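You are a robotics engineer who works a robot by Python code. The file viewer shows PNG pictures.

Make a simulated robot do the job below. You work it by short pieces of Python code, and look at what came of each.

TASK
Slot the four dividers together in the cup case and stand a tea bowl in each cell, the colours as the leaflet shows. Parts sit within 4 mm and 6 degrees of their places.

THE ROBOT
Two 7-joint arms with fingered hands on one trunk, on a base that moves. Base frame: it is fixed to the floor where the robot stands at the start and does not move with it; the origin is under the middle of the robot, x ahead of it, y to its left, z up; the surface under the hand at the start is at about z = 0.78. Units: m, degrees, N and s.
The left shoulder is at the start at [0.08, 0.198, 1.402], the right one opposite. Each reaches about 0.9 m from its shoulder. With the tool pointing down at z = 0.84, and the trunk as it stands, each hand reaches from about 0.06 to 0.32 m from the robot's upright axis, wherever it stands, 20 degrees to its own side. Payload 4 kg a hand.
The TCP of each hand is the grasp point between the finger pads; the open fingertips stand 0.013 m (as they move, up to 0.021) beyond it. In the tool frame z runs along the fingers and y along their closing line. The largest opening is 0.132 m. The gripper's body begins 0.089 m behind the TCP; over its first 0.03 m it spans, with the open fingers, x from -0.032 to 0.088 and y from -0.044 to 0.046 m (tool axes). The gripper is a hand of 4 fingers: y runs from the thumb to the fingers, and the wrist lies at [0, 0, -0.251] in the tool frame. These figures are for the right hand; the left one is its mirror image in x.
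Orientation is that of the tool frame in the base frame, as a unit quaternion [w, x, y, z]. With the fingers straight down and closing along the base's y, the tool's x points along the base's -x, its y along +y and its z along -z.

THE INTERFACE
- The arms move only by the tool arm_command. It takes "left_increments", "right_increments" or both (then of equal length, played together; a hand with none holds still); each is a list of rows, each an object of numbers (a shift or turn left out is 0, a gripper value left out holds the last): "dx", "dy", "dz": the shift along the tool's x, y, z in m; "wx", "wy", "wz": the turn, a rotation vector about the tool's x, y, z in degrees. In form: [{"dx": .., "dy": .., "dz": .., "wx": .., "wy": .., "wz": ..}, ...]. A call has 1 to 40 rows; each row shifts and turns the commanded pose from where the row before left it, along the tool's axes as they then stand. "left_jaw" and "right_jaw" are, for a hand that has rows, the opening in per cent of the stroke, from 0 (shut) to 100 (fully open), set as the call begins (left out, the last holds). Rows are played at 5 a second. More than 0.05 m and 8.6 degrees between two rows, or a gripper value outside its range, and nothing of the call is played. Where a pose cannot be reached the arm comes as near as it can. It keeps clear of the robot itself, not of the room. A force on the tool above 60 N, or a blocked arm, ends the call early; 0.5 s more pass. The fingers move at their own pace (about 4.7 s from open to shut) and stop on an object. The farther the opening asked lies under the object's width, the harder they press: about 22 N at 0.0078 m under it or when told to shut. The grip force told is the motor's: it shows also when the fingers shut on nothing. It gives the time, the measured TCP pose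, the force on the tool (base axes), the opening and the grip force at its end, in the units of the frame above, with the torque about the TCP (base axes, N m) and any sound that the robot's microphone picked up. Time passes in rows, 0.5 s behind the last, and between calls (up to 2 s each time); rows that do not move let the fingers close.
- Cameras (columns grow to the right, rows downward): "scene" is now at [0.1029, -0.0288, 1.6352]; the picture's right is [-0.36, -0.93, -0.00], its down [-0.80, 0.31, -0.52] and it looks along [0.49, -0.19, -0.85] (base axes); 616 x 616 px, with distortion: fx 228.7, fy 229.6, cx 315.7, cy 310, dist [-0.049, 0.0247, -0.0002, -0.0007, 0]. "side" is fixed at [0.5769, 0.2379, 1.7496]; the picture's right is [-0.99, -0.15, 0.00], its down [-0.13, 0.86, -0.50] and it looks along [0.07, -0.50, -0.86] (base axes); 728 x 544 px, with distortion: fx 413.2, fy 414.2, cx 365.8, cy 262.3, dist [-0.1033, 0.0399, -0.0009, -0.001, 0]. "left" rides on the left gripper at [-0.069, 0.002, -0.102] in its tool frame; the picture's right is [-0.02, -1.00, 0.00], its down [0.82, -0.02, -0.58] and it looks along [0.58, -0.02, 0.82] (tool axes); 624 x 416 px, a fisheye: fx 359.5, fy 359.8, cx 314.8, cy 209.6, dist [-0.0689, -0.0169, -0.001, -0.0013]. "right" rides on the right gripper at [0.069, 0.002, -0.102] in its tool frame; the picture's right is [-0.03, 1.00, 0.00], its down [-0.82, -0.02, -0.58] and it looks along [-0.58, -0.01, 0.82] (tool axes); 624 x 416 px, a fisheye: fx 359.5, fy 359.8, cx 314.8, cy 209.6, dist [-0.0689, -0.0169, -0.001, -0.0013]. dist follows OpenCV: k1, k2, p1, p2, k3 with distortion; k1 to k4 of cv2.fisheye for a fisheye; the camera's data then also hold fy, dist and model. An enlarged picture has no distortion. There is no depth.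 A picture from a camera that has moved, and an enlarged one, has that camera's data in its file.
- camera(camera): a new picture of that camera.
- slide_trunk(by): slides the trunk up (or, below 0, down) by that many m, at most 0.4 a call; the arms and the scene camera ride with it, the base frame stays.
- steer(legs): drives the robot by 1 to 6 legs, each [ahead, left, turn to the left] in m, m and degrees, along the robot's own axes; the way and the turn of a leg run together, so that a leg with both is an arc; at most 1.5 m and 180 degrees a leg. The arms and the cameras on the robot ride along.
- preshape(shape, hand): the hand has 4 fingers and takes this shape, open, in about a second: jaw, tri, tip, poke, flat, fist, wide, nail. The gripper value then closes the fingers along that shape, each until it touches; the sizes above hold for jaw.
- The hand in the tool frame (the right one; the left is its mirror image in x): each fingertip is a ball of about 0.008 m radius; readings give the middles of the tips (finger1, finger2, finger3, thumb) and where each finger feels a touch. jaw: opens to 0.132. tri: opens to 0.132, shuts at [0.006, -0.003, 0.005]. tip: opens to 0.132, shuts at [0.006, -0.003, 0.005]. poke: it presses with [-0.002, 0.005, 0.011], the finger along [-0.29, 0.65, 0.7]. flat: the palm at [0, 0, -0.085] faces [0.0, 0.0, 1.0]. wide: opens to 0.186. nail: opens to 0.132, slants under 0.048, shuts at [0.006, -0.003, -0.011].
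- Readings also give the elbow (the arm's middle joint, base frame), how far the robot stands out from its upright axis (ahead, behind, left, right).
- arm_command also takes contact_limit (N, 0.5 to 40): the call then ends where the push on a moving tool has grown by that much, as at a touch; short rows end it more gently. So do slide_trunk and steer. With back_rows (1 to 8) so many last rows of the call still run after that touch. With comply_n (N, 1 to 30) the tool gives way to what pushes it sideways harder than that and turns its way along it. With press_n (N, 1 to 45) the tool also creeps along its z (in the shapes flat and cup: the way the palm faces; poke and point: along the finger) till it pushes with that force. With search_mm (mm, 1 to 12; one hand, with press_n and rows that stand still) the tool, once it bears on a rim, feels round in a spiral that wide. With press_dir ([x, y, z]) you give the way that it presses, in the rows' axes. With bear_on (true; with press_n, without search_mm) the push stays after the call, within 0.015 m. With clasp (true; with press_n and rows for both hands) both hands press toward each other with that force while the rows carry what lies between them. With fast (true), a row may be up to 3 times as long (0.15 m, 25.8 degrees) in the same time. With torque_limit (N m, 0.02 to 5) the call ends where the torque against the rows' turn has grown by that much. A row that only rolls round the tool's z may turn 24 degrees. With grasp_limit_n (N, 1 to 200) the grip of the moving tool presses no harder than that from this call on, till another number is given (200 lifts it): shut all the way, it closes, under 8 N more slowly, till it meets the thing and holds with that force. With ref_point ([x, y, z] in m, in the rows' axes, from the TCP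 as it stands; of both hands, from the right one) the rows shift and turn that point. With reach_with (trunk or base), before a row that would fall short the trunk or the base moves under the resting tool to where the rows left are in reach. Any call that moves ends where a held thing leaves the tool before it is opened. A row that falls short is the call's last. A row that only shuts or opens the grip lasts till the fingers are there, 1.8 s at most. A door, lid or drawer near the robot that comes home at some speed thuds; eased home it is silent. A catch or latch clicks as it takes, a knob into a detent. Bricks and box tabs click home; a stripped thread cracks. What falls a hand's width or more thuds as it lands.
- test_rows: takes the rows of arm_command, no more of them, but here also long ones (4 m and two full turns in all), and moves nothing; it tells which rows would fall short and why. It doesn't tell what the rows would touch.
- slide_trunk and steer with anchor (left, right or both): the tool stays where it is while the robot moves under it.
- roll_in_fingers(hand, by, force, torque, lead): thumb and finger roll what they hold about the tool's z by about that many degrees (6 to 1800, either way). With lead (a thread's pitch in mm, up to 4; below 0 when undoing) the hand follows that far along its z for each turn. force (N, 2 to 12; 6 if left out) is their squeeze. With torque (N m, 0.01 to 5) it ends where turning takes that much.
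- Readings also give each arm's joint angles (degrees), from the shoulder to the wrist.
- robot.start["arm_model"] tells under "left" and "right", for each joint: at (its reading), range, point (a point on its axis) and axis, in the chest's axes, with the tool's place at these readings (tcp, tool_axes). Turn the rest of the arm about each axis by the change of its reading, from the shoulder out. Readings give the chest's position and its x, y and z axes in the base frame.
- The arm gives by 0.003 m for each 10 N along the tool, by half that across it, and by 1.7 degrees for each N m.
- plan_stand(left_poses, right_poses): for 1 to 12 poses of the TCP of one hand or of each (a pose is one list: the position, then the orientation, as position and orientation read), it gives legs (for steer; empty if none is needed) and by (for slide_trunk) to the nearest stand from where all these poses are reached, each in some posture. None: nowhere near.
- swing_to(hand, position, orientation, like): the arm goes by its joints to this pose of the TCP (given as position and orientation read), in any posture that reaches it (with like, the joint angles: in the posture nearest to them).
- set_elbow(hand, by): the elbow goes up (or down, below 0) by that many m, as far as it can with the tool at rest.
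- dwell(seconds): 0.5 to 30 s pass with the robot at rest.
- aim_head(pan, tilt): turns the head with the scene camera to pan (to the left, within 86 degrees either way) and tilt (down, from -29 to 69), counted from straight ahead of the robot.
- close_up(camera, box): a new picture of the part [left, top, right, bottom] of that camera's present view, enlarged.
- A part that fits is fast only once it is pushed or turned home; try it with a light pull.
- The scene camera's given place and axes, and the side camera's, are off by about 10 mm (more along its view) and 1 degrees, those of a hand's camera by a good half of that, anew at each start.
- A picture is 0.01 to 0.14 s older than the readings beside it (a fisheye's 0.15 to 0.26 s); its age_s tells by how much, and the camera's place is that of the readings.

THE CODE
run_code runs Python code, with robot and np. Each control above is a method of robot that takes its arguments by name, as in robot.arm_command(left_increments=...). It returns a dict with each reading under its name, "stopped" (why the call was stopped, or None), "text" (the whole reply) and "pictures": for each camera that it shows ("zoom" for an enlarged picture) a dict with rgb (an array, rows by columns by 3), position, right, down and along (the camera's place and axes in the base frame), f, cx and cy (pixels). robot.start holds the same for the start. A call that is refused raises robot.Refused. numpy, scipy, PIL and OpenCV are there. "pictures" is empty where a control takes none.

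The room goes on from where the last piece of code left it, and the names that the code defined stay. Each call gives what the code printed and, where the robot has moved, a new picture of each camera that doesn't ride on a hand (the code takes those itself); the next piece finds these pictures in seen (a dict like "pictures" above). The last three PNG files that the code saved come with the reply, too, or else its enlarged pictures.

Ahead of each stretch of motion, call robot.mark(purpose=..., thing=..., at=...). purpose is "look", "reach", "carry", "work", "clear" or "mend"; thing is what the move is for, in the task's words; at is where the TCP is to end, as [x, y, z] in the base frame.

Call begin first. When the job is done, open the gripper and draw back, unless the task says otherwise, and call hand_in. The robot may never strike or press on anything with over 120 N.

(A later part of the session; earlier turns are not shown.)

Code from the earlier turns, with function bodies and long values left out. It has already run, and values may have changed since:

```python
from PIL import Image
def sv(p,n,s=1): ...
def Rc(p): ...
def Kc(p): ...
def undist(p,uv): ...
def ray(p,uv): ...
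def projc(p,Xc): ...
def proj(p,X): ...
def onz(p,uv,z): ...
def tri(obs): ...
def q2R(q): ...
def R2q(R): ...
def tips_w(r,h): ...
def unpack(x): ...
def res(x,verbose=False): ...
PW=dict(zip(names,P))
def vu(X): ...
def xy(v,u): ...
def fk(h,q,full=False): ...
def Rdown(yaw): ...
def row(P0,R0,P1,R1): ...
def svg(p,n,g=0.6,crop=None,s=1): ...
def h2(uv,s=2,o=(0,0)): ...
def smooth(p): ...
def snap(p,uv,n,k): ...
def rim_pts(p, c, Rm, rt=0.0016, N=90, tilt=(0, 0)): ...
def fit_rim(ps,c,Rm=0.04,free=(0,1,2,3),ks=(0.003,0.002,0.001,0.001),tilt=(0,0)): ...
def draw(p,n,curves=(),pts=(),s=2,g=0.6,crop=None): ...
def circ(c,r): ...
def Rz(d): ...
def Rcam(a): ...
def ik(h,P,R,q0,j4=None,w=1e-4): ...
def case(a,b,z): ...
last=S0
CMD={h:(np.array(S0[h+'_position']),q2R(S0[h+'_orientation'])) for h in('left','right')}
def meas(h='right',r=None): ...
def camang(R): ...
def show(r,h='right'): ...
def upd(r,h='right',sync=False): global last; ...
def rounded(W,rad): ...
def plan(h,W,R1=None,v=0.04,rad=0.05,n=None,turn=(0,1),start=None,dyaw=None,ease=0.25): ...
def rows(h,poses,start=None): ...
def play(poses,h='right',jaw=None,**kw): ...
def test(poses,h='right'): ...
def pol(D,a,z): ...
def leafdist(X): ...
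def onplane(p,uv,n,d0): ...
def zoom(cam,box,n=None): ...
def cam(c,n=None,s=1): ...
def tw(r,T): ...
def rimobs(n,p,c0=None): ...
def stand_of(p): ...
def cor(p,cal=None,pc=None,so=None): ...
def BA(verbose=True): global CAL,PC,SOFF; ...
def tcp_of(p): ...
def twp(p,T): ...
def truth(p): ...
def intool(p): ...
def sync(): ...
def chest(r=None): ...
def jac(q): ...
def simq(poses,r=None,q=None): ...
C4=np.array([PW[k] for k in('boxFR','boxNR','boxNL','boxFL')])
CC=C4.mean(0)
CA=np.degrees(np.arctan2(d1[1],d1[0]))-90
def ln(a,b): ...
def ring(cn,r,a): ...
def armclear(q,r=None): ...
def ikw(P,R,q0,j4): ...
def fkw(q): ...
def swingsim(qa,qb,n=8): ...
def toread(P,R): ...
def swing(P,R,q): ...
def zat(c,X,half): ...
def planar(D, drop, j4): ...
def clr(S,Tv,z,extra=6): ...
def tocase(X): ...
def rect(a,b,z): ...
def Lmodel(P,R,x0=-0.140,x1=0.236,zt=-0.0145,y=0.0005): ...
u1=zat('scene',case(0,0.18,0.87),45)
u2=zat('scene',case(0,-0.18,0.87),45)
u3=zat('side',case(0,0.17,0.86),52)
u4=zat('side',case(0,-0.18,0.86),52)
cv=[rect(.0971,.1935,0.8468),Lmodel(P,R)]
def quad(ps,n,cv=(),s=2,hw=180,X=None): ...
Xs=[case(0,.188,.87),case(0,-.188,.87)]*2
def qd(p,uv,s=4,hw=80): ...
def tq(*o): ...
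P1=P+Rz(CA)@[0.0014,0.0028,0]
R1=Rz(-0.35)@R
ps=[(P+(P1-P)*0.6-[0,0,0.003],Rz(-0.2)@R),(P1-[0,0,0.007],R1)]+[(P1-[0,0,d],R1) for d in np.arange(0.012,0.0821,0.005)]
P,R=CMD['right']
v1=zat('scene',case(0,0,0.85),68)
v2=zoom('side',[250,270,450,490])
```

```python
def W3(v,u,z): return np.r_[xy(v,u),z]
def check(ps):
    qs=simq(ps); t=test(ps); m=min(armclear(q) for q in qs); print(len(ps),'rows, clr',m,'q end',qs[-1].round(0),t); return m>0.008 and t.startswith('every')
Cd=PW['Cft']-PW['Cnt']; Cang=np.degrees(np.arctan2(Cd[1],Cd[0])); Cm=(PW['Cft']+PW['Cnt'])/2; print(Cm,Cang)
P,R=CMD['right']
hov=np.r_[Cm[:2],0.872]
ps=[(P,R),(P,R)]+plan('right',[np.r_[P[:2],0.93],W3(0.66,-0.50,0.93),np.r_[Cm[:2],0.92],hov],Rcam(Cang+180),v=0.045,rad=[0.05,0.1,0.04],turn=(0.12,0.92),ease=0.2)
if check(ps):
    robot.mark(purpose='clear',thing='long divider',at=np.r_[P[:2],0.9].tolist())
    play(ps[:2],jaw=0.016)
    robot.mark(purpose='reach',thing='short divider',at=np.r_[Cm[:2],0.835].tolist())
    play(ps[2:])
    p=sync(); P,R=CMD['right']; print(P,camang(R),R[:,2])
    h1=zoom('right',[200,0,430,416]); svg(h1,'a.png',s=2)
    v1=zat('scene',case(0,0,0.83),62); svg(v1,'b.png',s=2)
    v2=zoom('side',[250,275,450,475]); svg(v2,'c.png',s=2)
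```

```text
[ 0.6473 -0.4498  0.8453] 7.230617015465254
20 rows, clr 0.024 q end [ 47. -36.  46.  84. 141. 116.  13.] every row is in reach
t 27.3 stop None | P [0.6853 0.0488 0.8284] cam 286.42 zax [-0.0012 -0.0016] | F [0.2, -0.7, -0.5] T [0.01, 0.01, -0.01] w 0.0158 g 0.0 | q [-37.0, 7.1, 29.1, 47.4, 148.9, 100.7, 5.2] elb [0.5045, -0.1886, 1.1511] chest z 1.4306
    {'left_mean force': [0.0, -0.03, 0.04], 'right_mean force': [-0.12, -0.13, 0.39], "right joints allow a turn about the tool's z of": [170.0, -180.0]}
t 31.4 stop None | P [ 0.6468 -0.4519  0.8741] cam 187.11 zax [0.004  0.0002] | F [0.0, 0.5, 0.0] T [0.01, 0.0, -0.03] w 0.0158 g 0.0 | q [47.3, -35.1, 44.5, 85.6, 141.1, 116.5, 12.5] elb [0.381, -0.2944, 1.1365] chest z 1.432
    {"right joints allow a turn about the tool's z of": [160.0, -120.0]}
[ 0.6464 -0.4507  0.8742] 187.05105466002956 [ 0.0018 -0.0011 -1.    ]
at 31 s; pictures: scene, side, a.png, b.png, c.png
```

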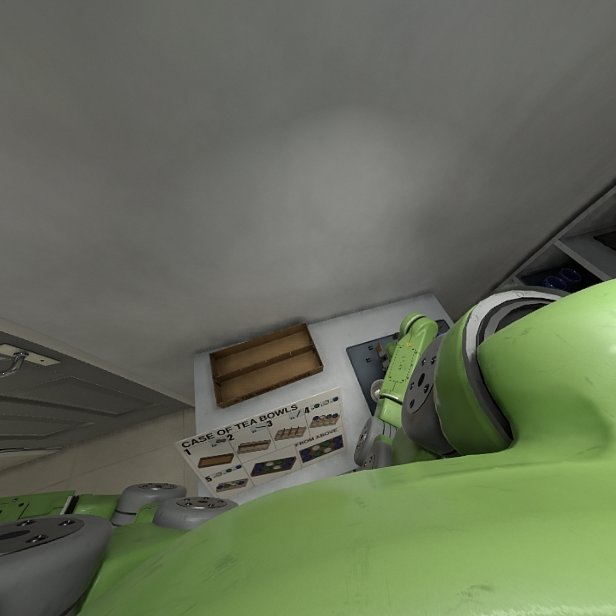

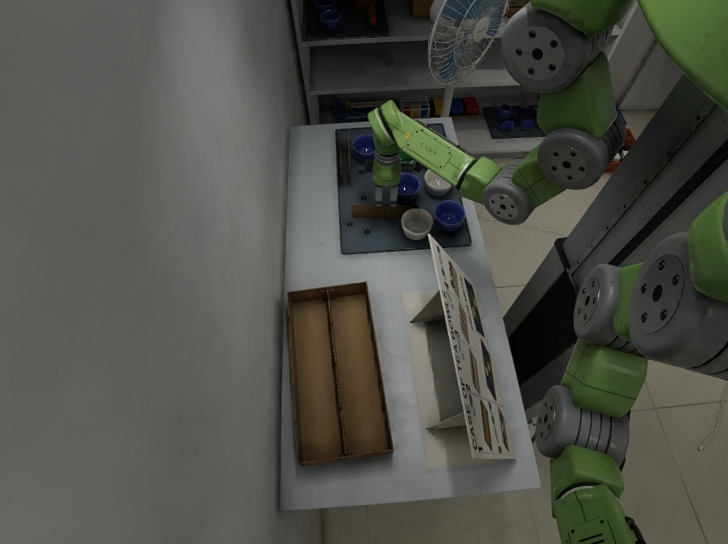

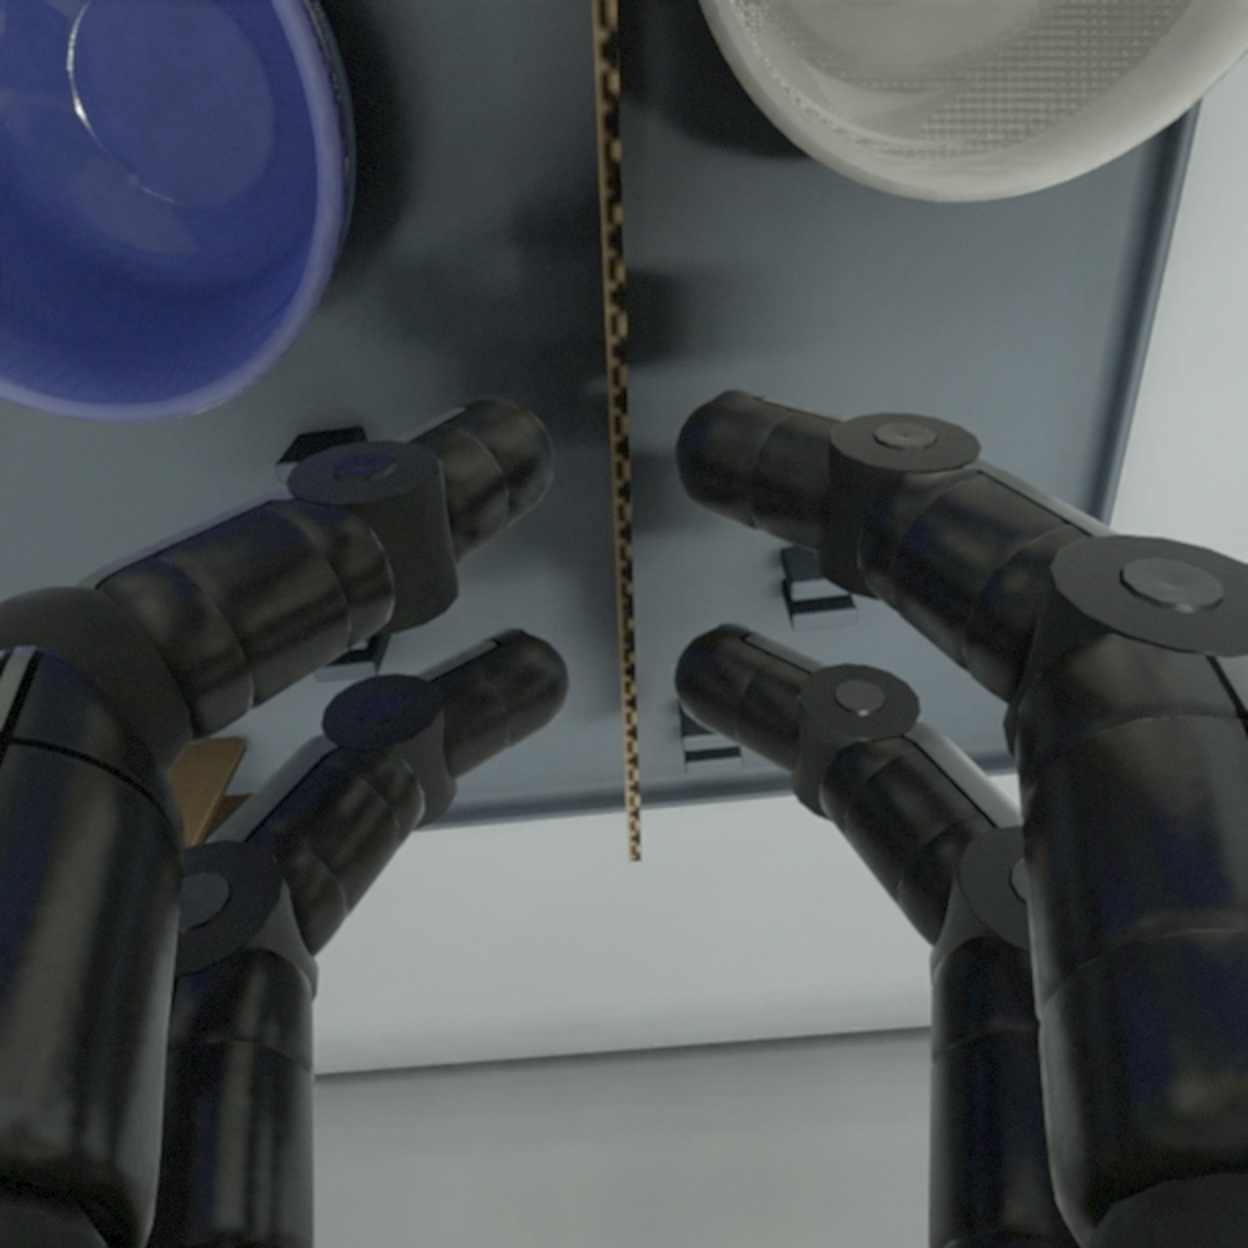

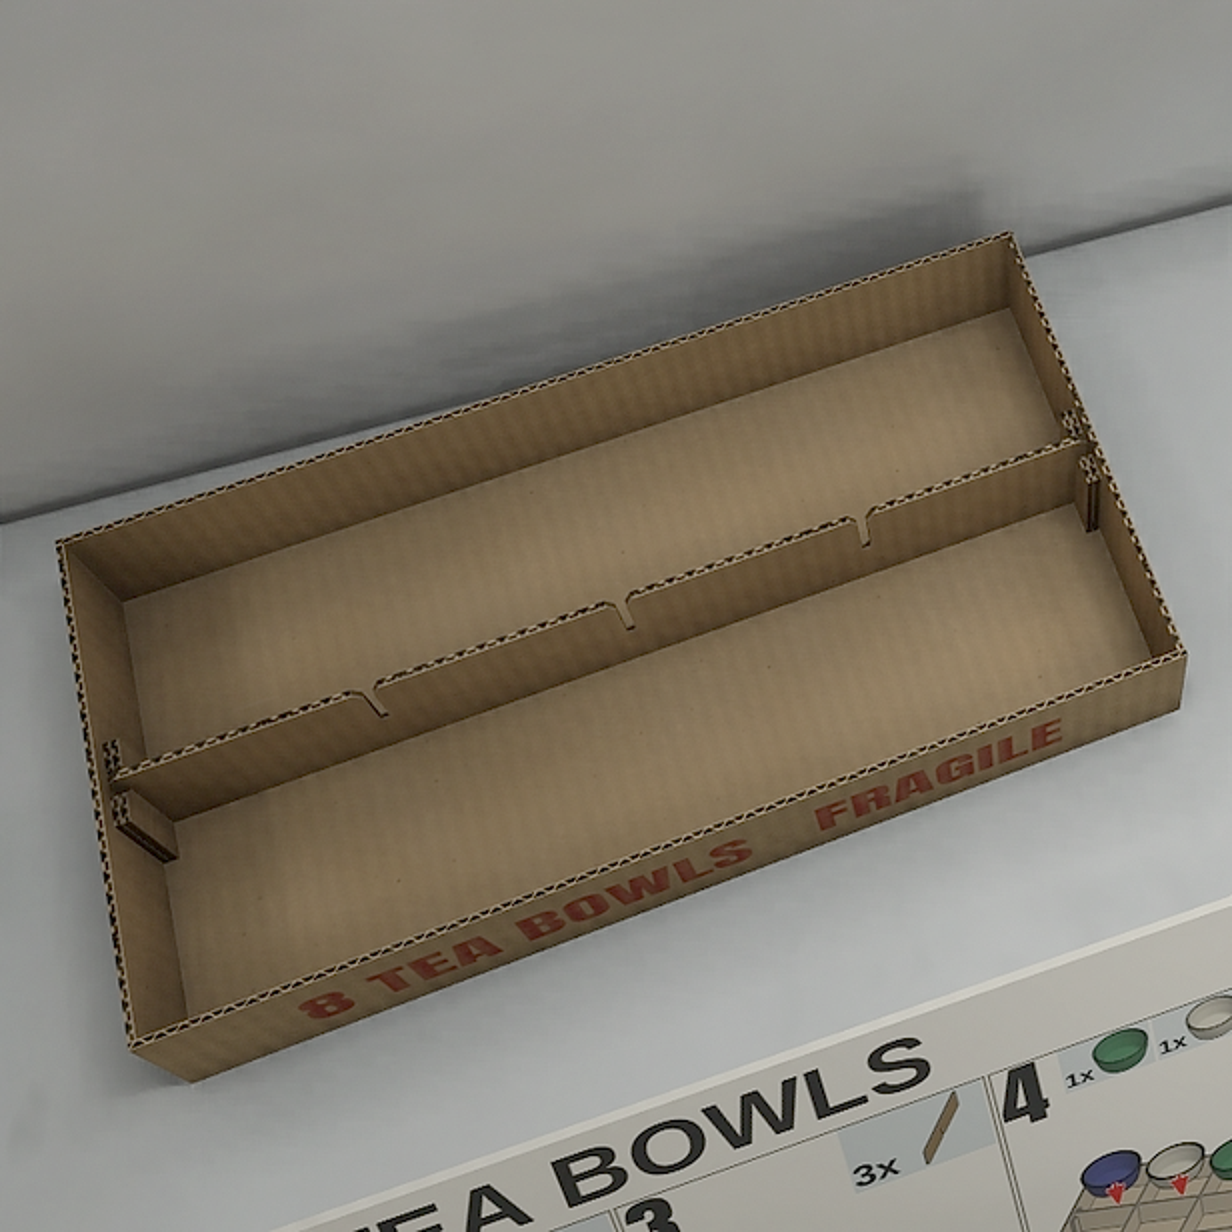

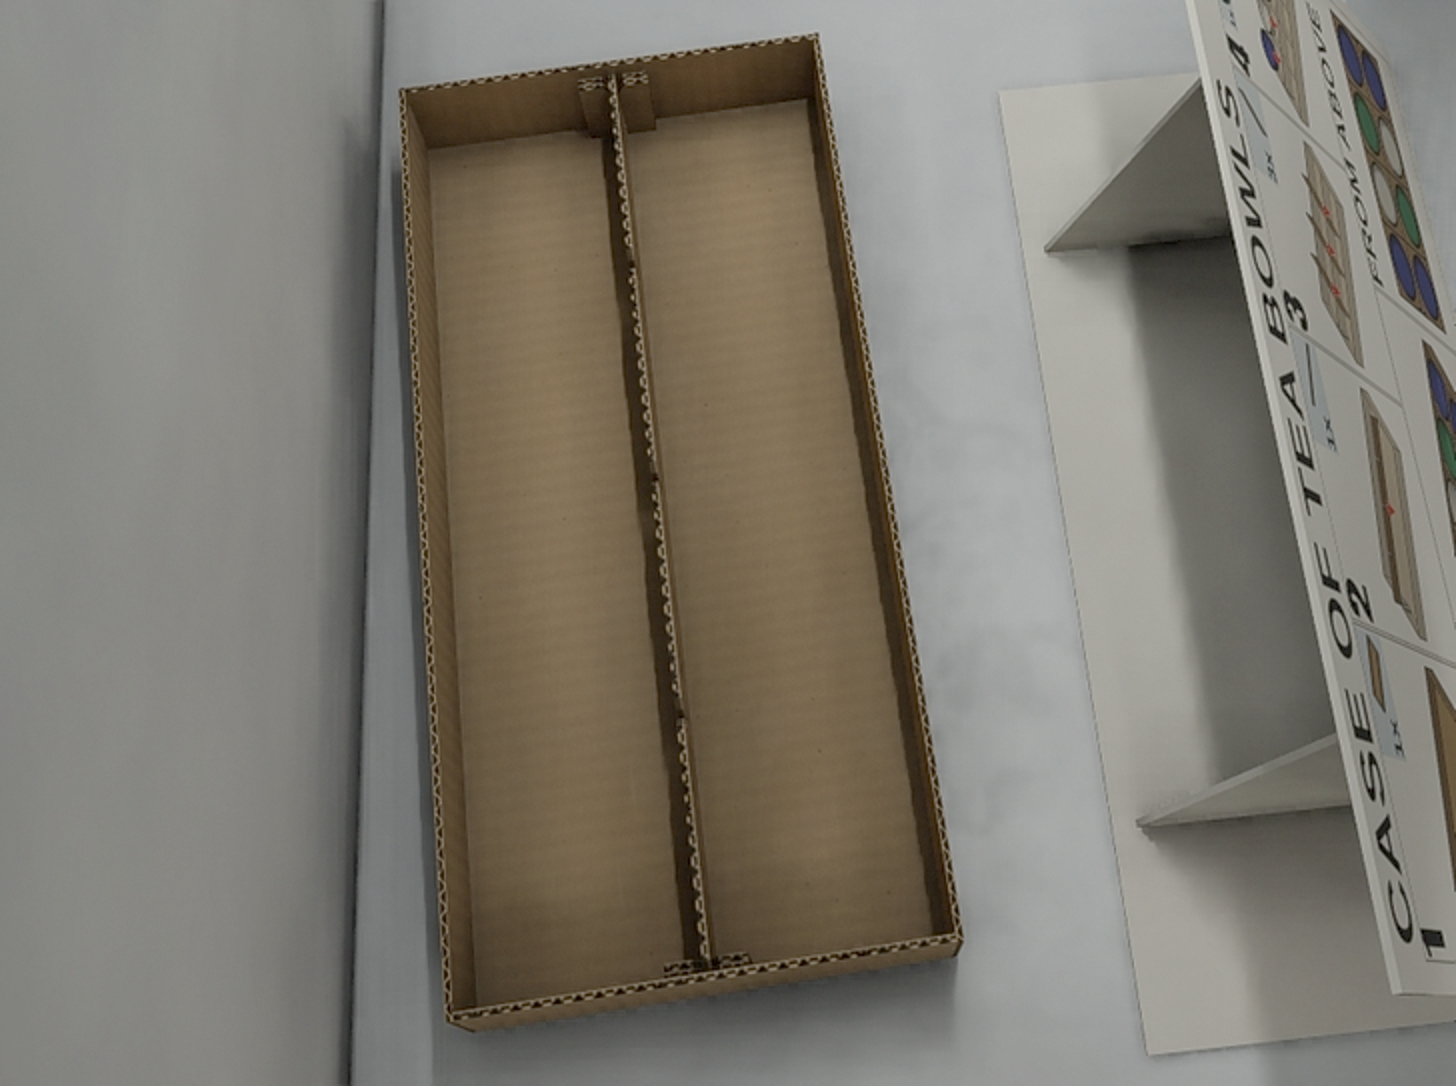

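```python
ZC=C4[:,2].copy()
def setcase(p,uvs):
    global CC,CA
    Q=np.array([onz(cor(p),h2(uv),z)[0] for uv,z in zip(uvs,ZC)]); CC=Q.mean(0); d1=Q[2]+Q[3]-Q[0]-Q[1]; CA=np.degrees(np.arctan2(d1[1],d1[0]))-90
    print('case',CC,CA,(tocase(Q)*1000).round(1).tolist())
CC0,CA0=CC.copy(),CA
setcase(v2,[(399,89),(820,33),(963,940),(445,1021)])
print('scene corners',(tocase(onz(cor(v1),h2([(1014,232),(1188,654),(130,1050),(55,541)]),0.8468))*1000).round(1).tolist())
print('slots',(tocase(onz(cor(v1),h2([(364,688),(619,599),(858,515)]),0.8418))*1000).round(1).tolist())
P,R=CMD['right']
E=(onz(cor(h1),h2([(608,10),(622,450),(636,858)]),0.8452)-P)@R; print(E)
G=P+R@[-0.001,E[1,1]-0.0002,0]; G[2]=0.835
ps=plan('right',[G],Rcam(187.2),v=0.015)
play(ps); r=play([ps[-1]]*3,jaw=0)
p=sync(); P,R=CMD['right']; print(P,camang(R),R[:,2])
h1=zoom('right',[200,0,430,416]); svg(h1,'a.png',s=2)
v3=zat('side',P,55); svg(v3,'b.png',s=2)
```

```text
case [0.6984 0.001  0.8468] 16.824918236422832 [[97.5, -193.2, 845.5], [-97.5, -193.0, 847.3], [-97.3, 193.0, 847.6], [97.3, 193.2, 846.8]]
scene corners [[95.5, -193.2, 846.8], [-97.2, -193.2, 846.8], [-98.0, 193.7, 846.8], [96.4, 194.6, 846.8]]
slots [[0.3, 96.9, 841.8], [0.5, 0.2, 841.8], [1.0, -94.8, 841.8]]
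[[ 0.065   0.0007  0.0289]
 [ 0.0087  0.0009  0.029 ]
 [-0.0879  0.0015  0.0292]]
t 33.1 stop None | P [ 0.6467 -0.4508  0.8328] cam 187.11 zax [ 0.0041 -0.0017] | F [-0.4, 0.1, 0.1] T [0.03, 0.02, 0.0] w 0.0158 g 0.1 | q [47.0, -31.3, 38.2, 81.8, 145.8, 107.4, 17.4] elb [0.3874, -0.2959, 1.1298] chest z 1.4319
    {"right joints allow a turn about the tool's z of": [150.0, -190.0]}
t 34.7 stop None | P [ 0.6468 -0.4508  0.8328] cam 187.11 zax [ 0.0041 -0.0017] | F [0.2, 0.5, -0.2] T [0.0, -0.01, 0.01] w 0.0 g 22.0 | q [47.0, -31.3, 38.2, 81.9, 145.8, 107.4, 17.4] elb [0.3874, -0.2959, 1.1298] chest z 1.4319
    {'left_mean force': [0.13, -0.05, 0.07], 'right_mean force': [-0.06, 0.22, 0.24], 'right_touch': [[0.0192, 0.0034, 0.0042], [-0.0182, 0.0023, 0.0056], [-0.0189, -0.0011, 0.0049], [0.0186, -0.0001, 0.0048]], "right joints allow a turn about the tool's z of": [150.0, -190.0]}
[ 0.6461 -0.4515  0.8325] 187.0487918865959 [ 0.0019 -0.001  -1.    ]
at 35 s; pictures: scene, side, a.png, b.png
```

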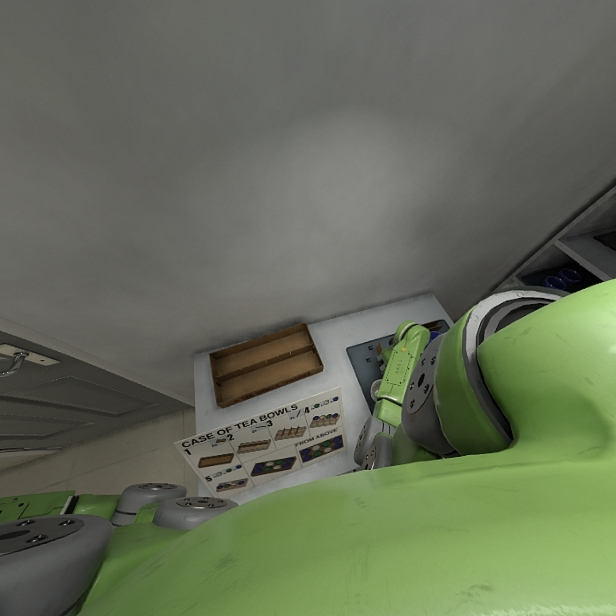

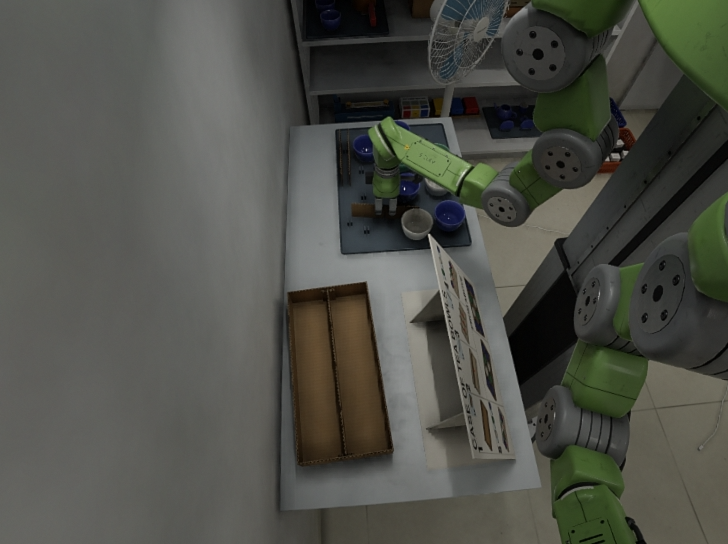

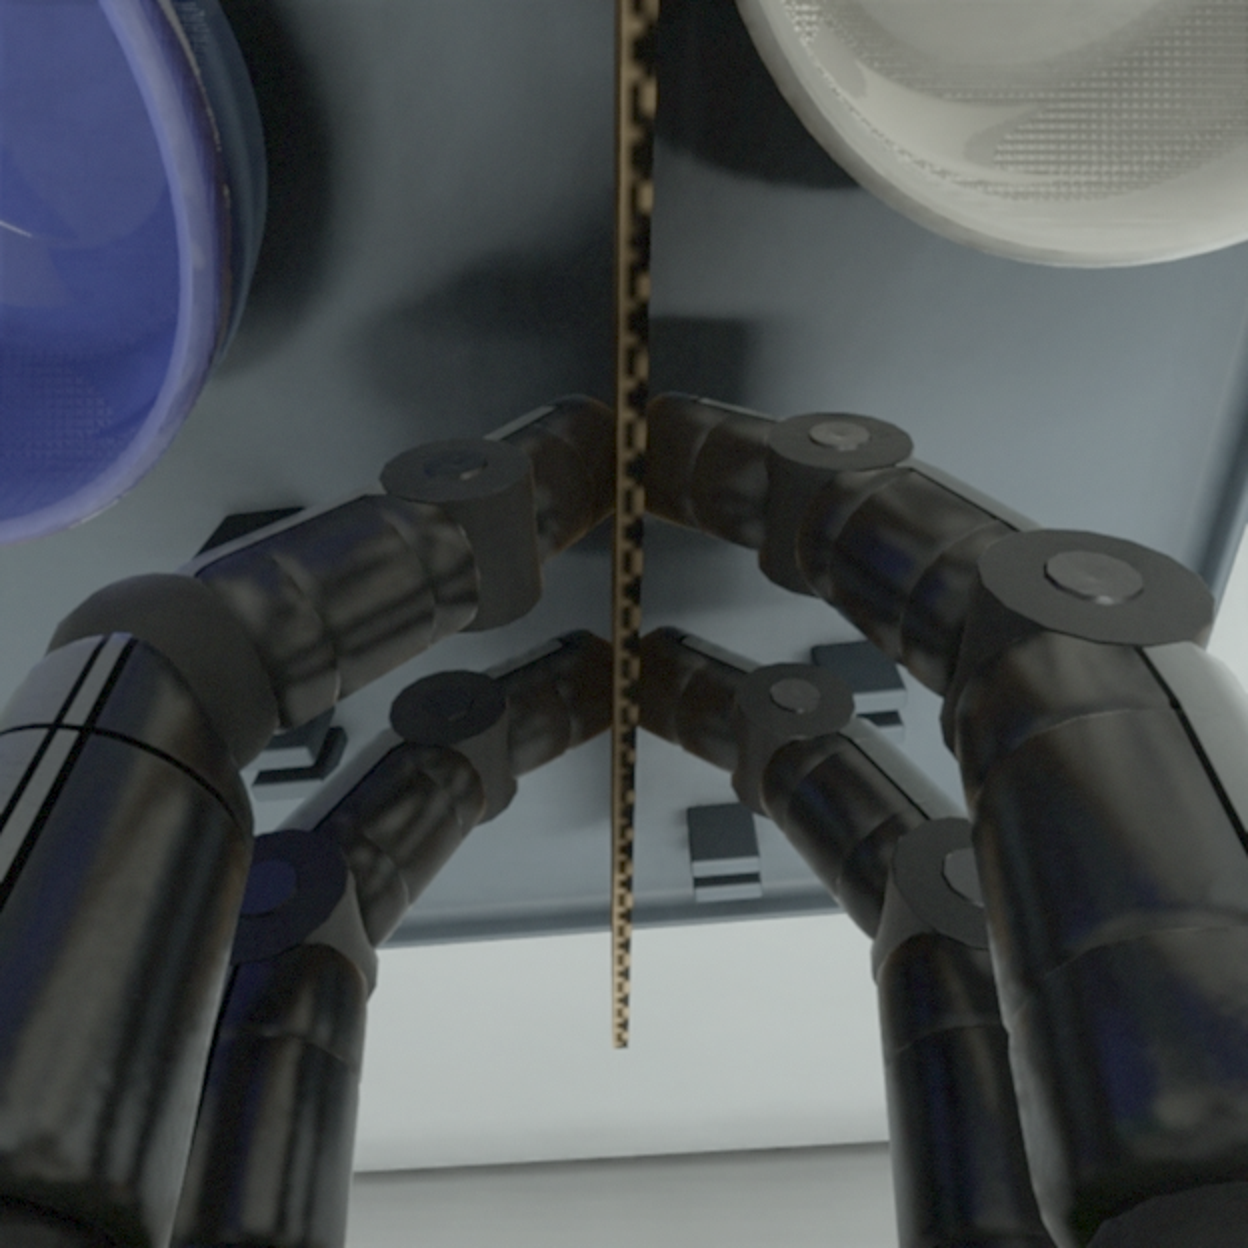

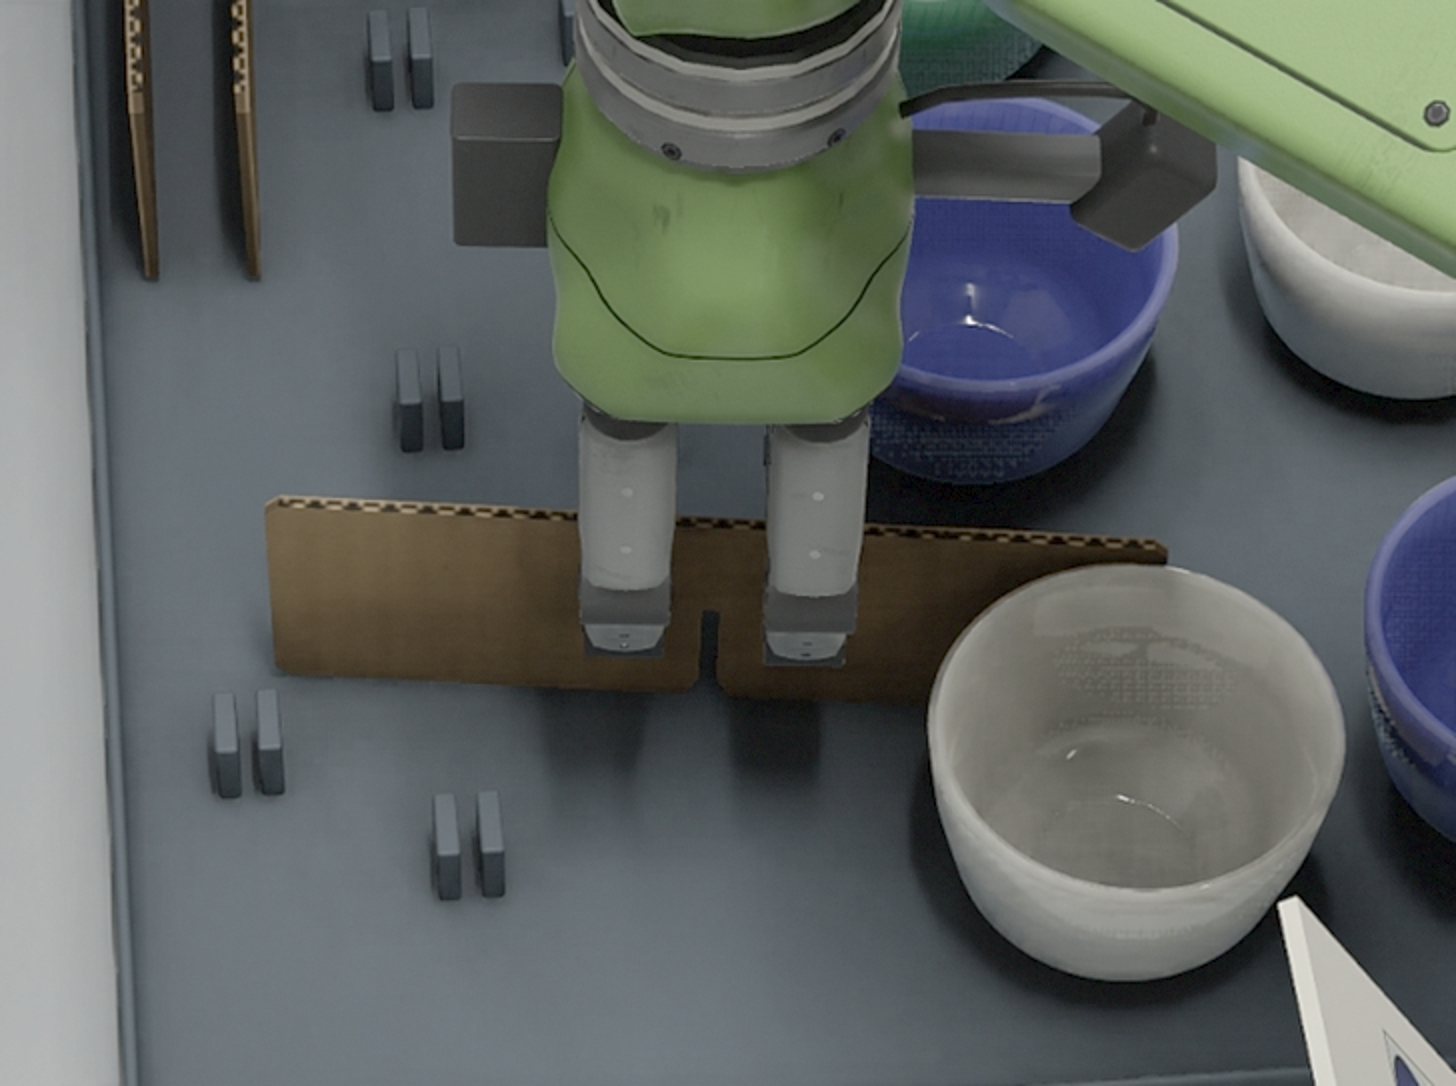

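```python
P,R=CMD['right']
E=(onz(cor(h1),h2([(640,10),(633,450),(621,1046)]),0.8452)-P)@R; print(E)
sl=np.polyfit(E[:,0],E[:,1],1); dy=sl[1]; dang=-np.degrees(sl[0]); dx=E[2,0]+0.0903; print(dx,dy,dang)
print((onz(cor(v3),h2([(279,500),(1155,543)]),0.8452)-P)@R)
zt=0.8452-P[2]
RT=Rcam(CA+180-dang); T=case(0,0.0958,0)-RT@[dx,dy,0]; T[2]=0.8468+0.008+0.058-zt
a=P+R@[0,-0.004,0]; a[2]=0.925
ps=plan('right',[a,W3(0.665,-0.48,0.925),np.r_[T[:2],0.925],T],RT,v=0.04,rad=[0.025,0.1,0.025],turn=(0.15,0.9),ease=0.25)
dn=[(T-[0,0,d],RT) for d in(0.03,0.07)]
if check(ps+dn):
    robot.mark(purpose='carry',thing='short divider',at=(T-[0,0,0.07]).tolist())
    play(ps)
    p=sync(); P,R=CMD['right']; print(tocase(T),tocase(P),camang(RT),camang(R),R[:,2])
    h1=zoom('right',[200,0,430,416]); svg(h1,'a.png',s=2)
    v1=zat('scene',case(0,0.095,0.85),45); svg(v1,'b.png',s=2)
    v2=zat('side',case(0,0.11,0.85),65); svg(v2,'c.png',s=2)
```

```text
[[ 0.0649  0.0038 -0.0128]
 [ 0.0269  0.0025 -0.0127]
 [-0.0902 -0.0018 -0.0125]]
0.00011220090230901203 0.0014790018008416102 -2.088762564850314
[[-0.0921 -0.0012 -0.0125]
 [ 0.0886  0.0057 -0.0128]]
23 rows, clr 0.028 q end [-41.  19.  14.  50. 149. 100.  97.] every row is in reach
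t 40.0 stop None | P [0.6697 0.0915 0.9031] cam 199.11 zax [-0.0026  0.0036] | F [-0.1, -0.2, 0.2] T [0.04, 0.04, -0.03] w 0.0 g 22.4 | q [-41.6, 13.1, 23.1, 60.5, 139.7, 119.2, 87.9] elb [0.5043, -0.1713, 1.157] chest z 1.4333
    {'right_touch': [[0.0192, 0.0034, 0.0038], [-0.0181, 0.0016, 0.0047], [-0.0192, -0.0012, 0.0045], [0.0184, -0.0004, 0.0049]], "right joints allow a turn about the tool's z of": [80.0, -270.0]}
[[0.0002 0.0943 0.9001]] [[0.0007 0.0957 0.9035]] 198.91368080127316 199.0999004667339 [-0.0018  0.0003 -1.    ]
at 40 s; pictures: scene, side, a.png, b.png, c.png
```

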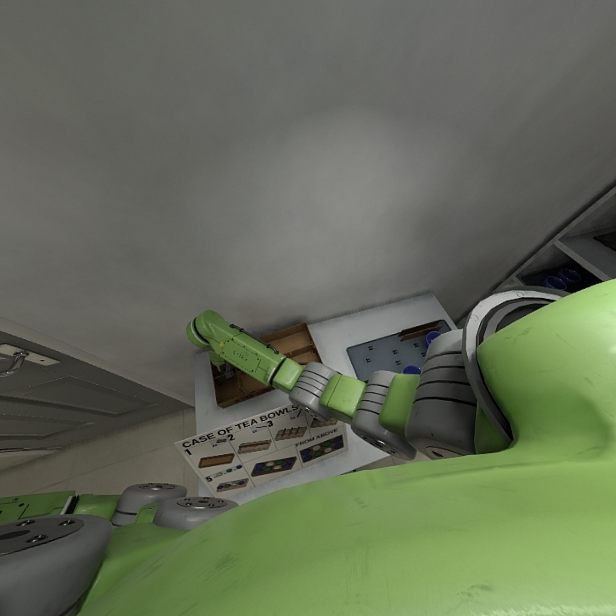

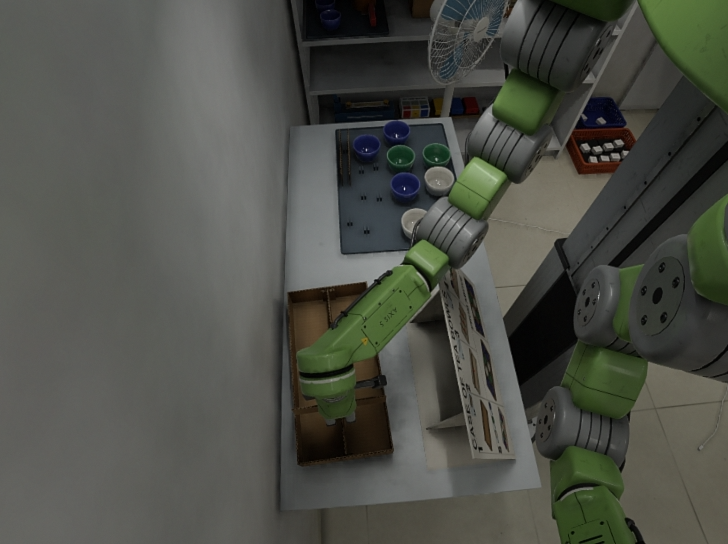

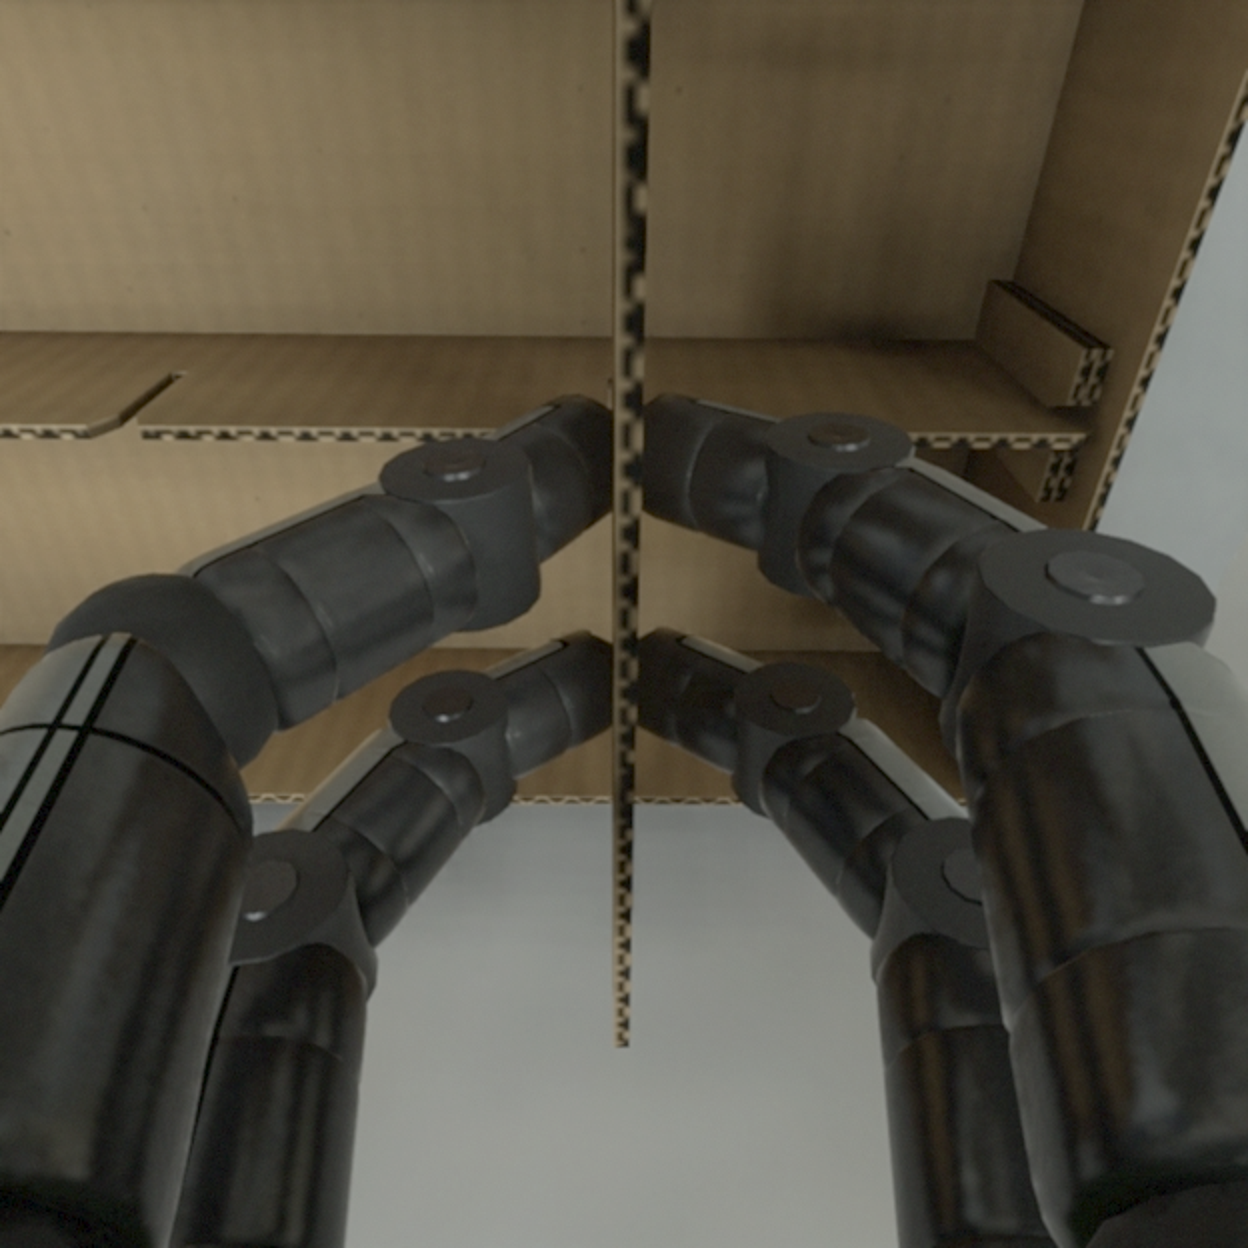

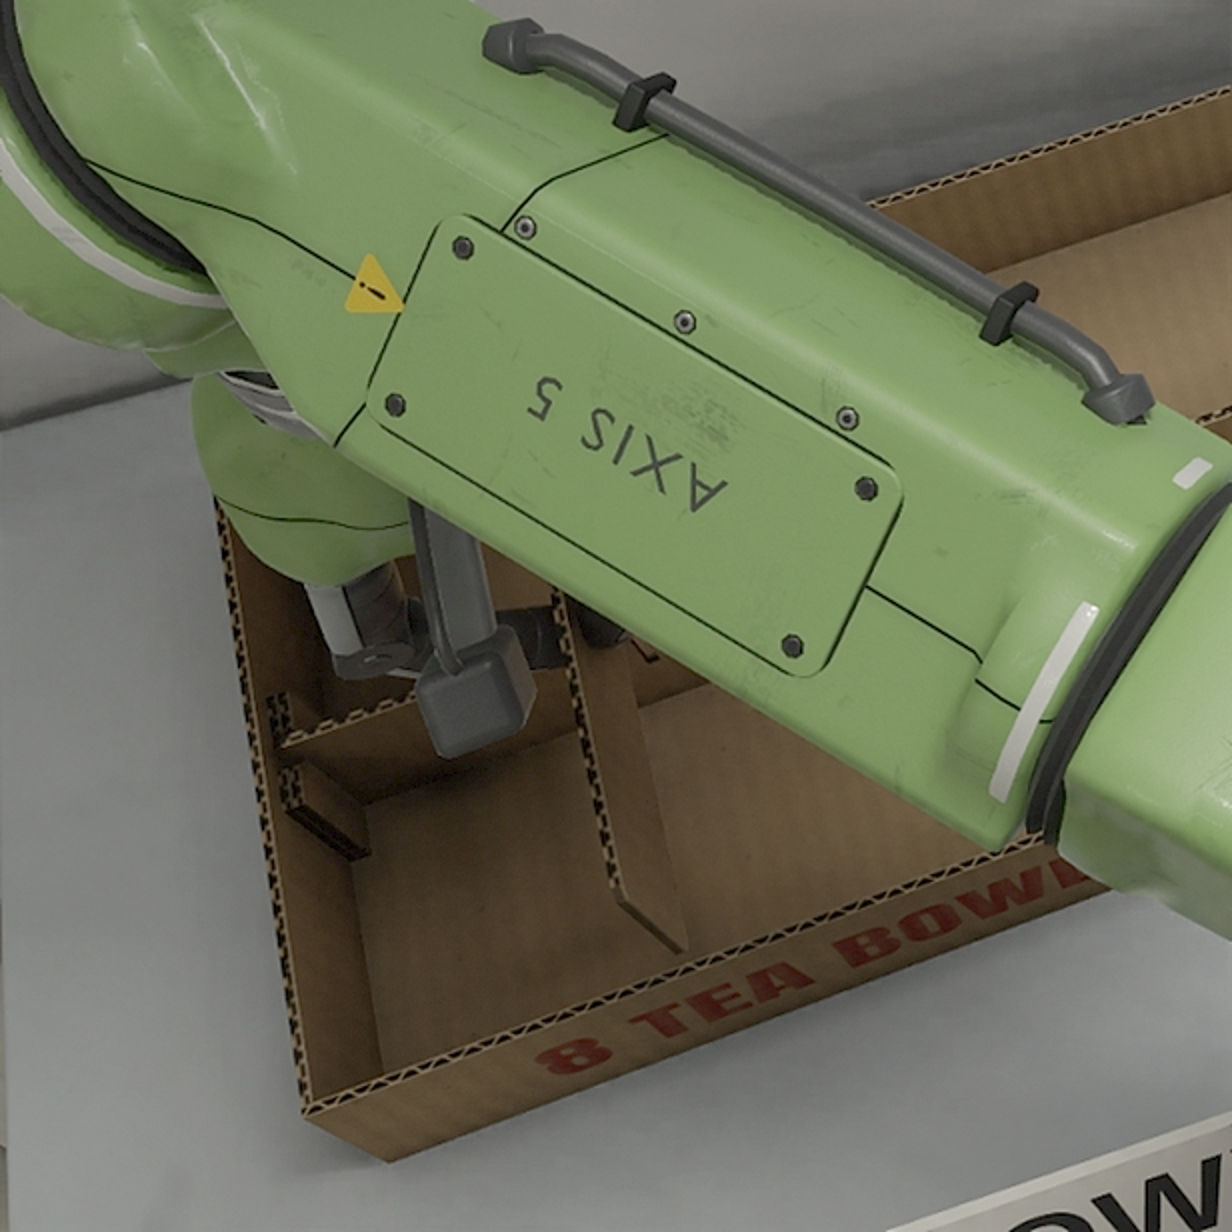

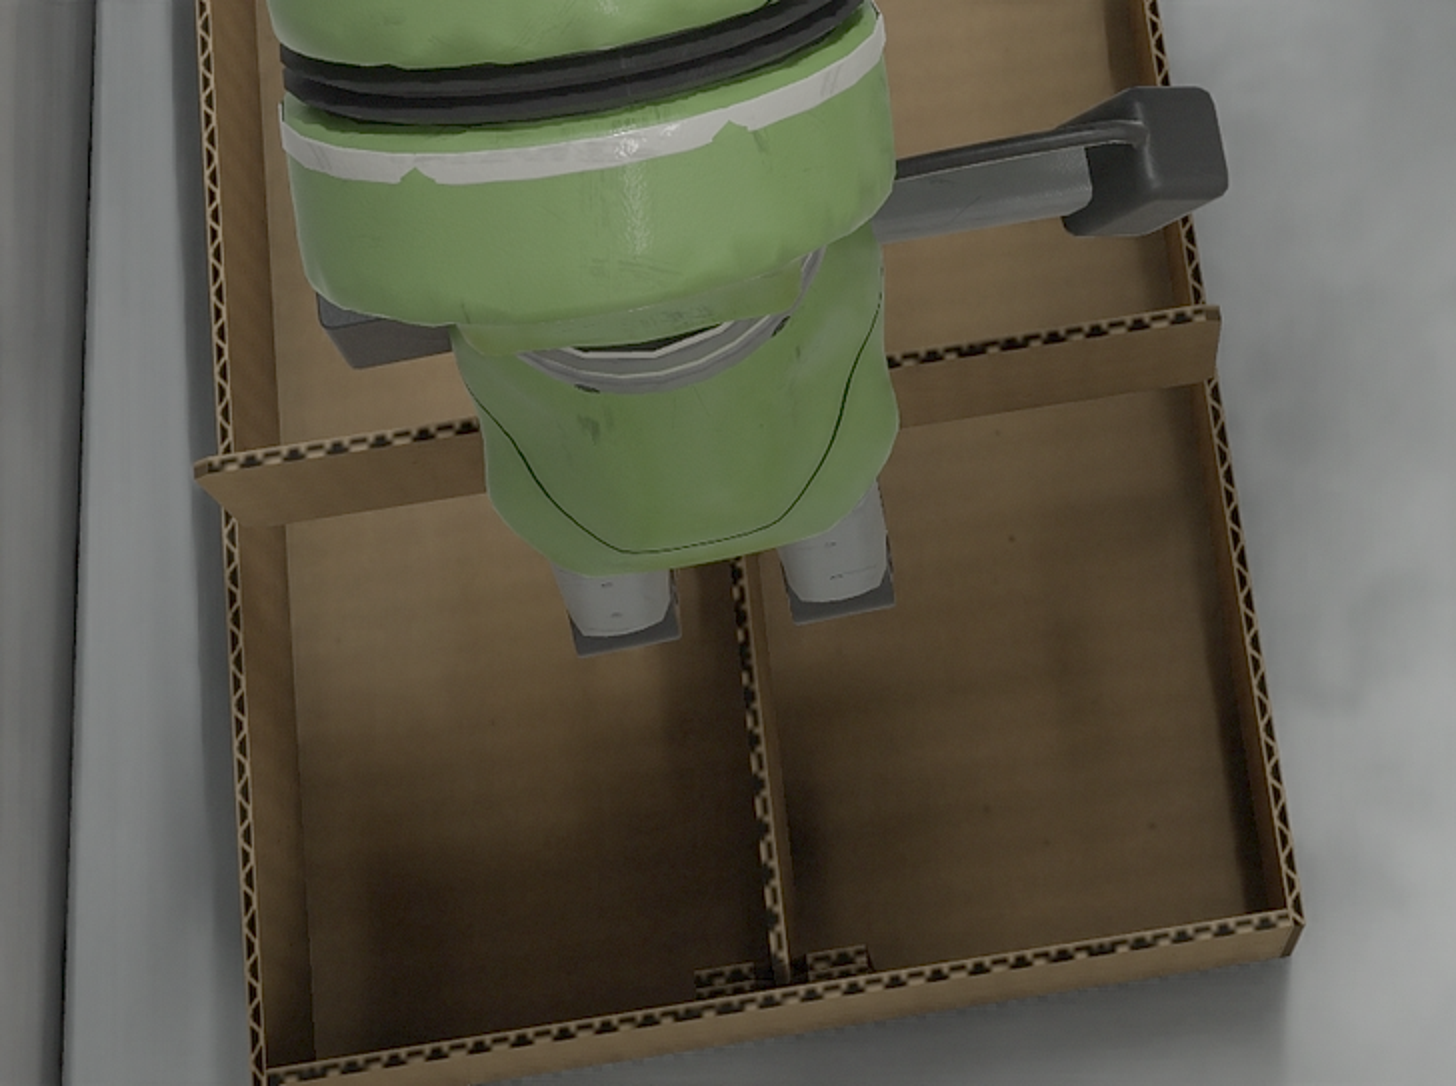

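```python
def mm(X): return (tocase(X)*1000).round(1).tolist()
P,R=CMD['right']; ztop=P[2]+zt
print('side top',mm(onz(cor(v2),h2([(209,466),(1207,311)]),ztop)),'bottom left face',mm(onz(cor(v2),h2([(240,528),(1203,383)]),ztop-0.058)))
print('side long',mm(onz(cor(v2),h2([(739,570),(781,975)]),0.842)))
print('hand top',mm(onz(cor(h1),h2([(636,10),(630,450),(622,1046)]),ztop)),'slot2, long',mm(onz(cor(h1),h2([(116,433),(1075,442)]),0.842)),'slot1 left edge bottom',mm(onz(cor(h1),h2([(609,380)]),0.813)))
print(tq((v1,h2((684,951))),(v2,h2((1214,374)))))
```

```text
side top [[88.4, 97.4, 916.2], [-93.3, 95.9, 916.2]] bottom left face [[92.2, 98.1, 858.2], [-93.9, 97.6, 858.2]]
side long [[-0.5, 116.4, 842.0], [-0.5, 187.9, 842.0]]
hand top [[-64.3, 96.6, 916.2], [-26.2, 96.8, 916.2], [90.3, 97.6, 916.2]] slot2, long [[3.9, -1.9, 842.0], [3.1, 185.2, 842.0]] slot1 left edge bottom [[2.1, 93.5, 813.0]]
(array([-95.9,  96.3, 859.9]), array([0.3, 0.3]))
at 40 s; pictures: none, as the robot has not moved
```

```python
def insert(da,db,dyaw,depth,lim=4,thing='short divider'):
    P,R=CMD['right']; P1=P+Rz(CA)@[da,db,0]; R1=Rz(dyaw)@R
    ps=[(P+(P1-P)*0.6-[0,0,0.002],Rz(dyaw*.6)@R),(P1-[0,0,0.005],R1)]+[(P1-[0,0,d],R1) for d in np.arange(0.010,depth+0.0051,0.005)]
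    if not check(ps): return
    robot.mark(purpose='work',thing=thing,at=(P1-[0,0,depth]).tolist())
    play(ps,contact_limit=lim)
    p=sync(); P,R=CMD['right']; print(mm(P),camang(R),R[:,2],armclear(np.array(last['right_joint angles'])))
insert(0.0014,-0.0011,-0.3,0.075)
h1=zoom('right',[200,0,430,416]); svg(h1,'a.png',s=2)
v2=zat('side',case(0,0.11,0.85),65); svg(v2,'c.png',s=2)
```

```text
17 rows, clr 0.029 q end [-41.  21.  11.  50. 150.  99.  98.] every row is in reach
t 44.1 stop stopped in row 17 (right hand): the force on the tool changed by as much as was asked; the commanded pose now lies on the row's line, as far along as the tool got | P [0.6734 0.0925 0.8317] cam 199.11 zax [-0.0023  0.0016] | F [-0.8, 0.8, -0.2] T [-0.03, 0.01, -0.01] w 0.0 g 21.8 | q [-41.4, 19.7, 12.1, 52.1, 148.9, 101.1, 96.8] elb [0.5096, -0.1641, 1.1508] chest z 1.4341
    {'right_touch': [[0.019, 0.0031, 0.0041], [-0.0181, 0.0018, 0.0049], [-0.0185, -0.0016, 0.0051], [0.0179, -0.0002, 0.004]], "right joints allow a turn about the tool's z of": [70.0, -270.0], 'stopped in row 17 (right hand)': "the force on the tool changed by as much as was asked; the commanded pose now lies on the row's line, as far along as the tool got"}
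[[2.3, 95.9, 830.5]] 199.062099381326 [-0.0046  0.0008 -1.    ] 0.029
at 44 s; pictures: scene, side, a.png, c.png
```

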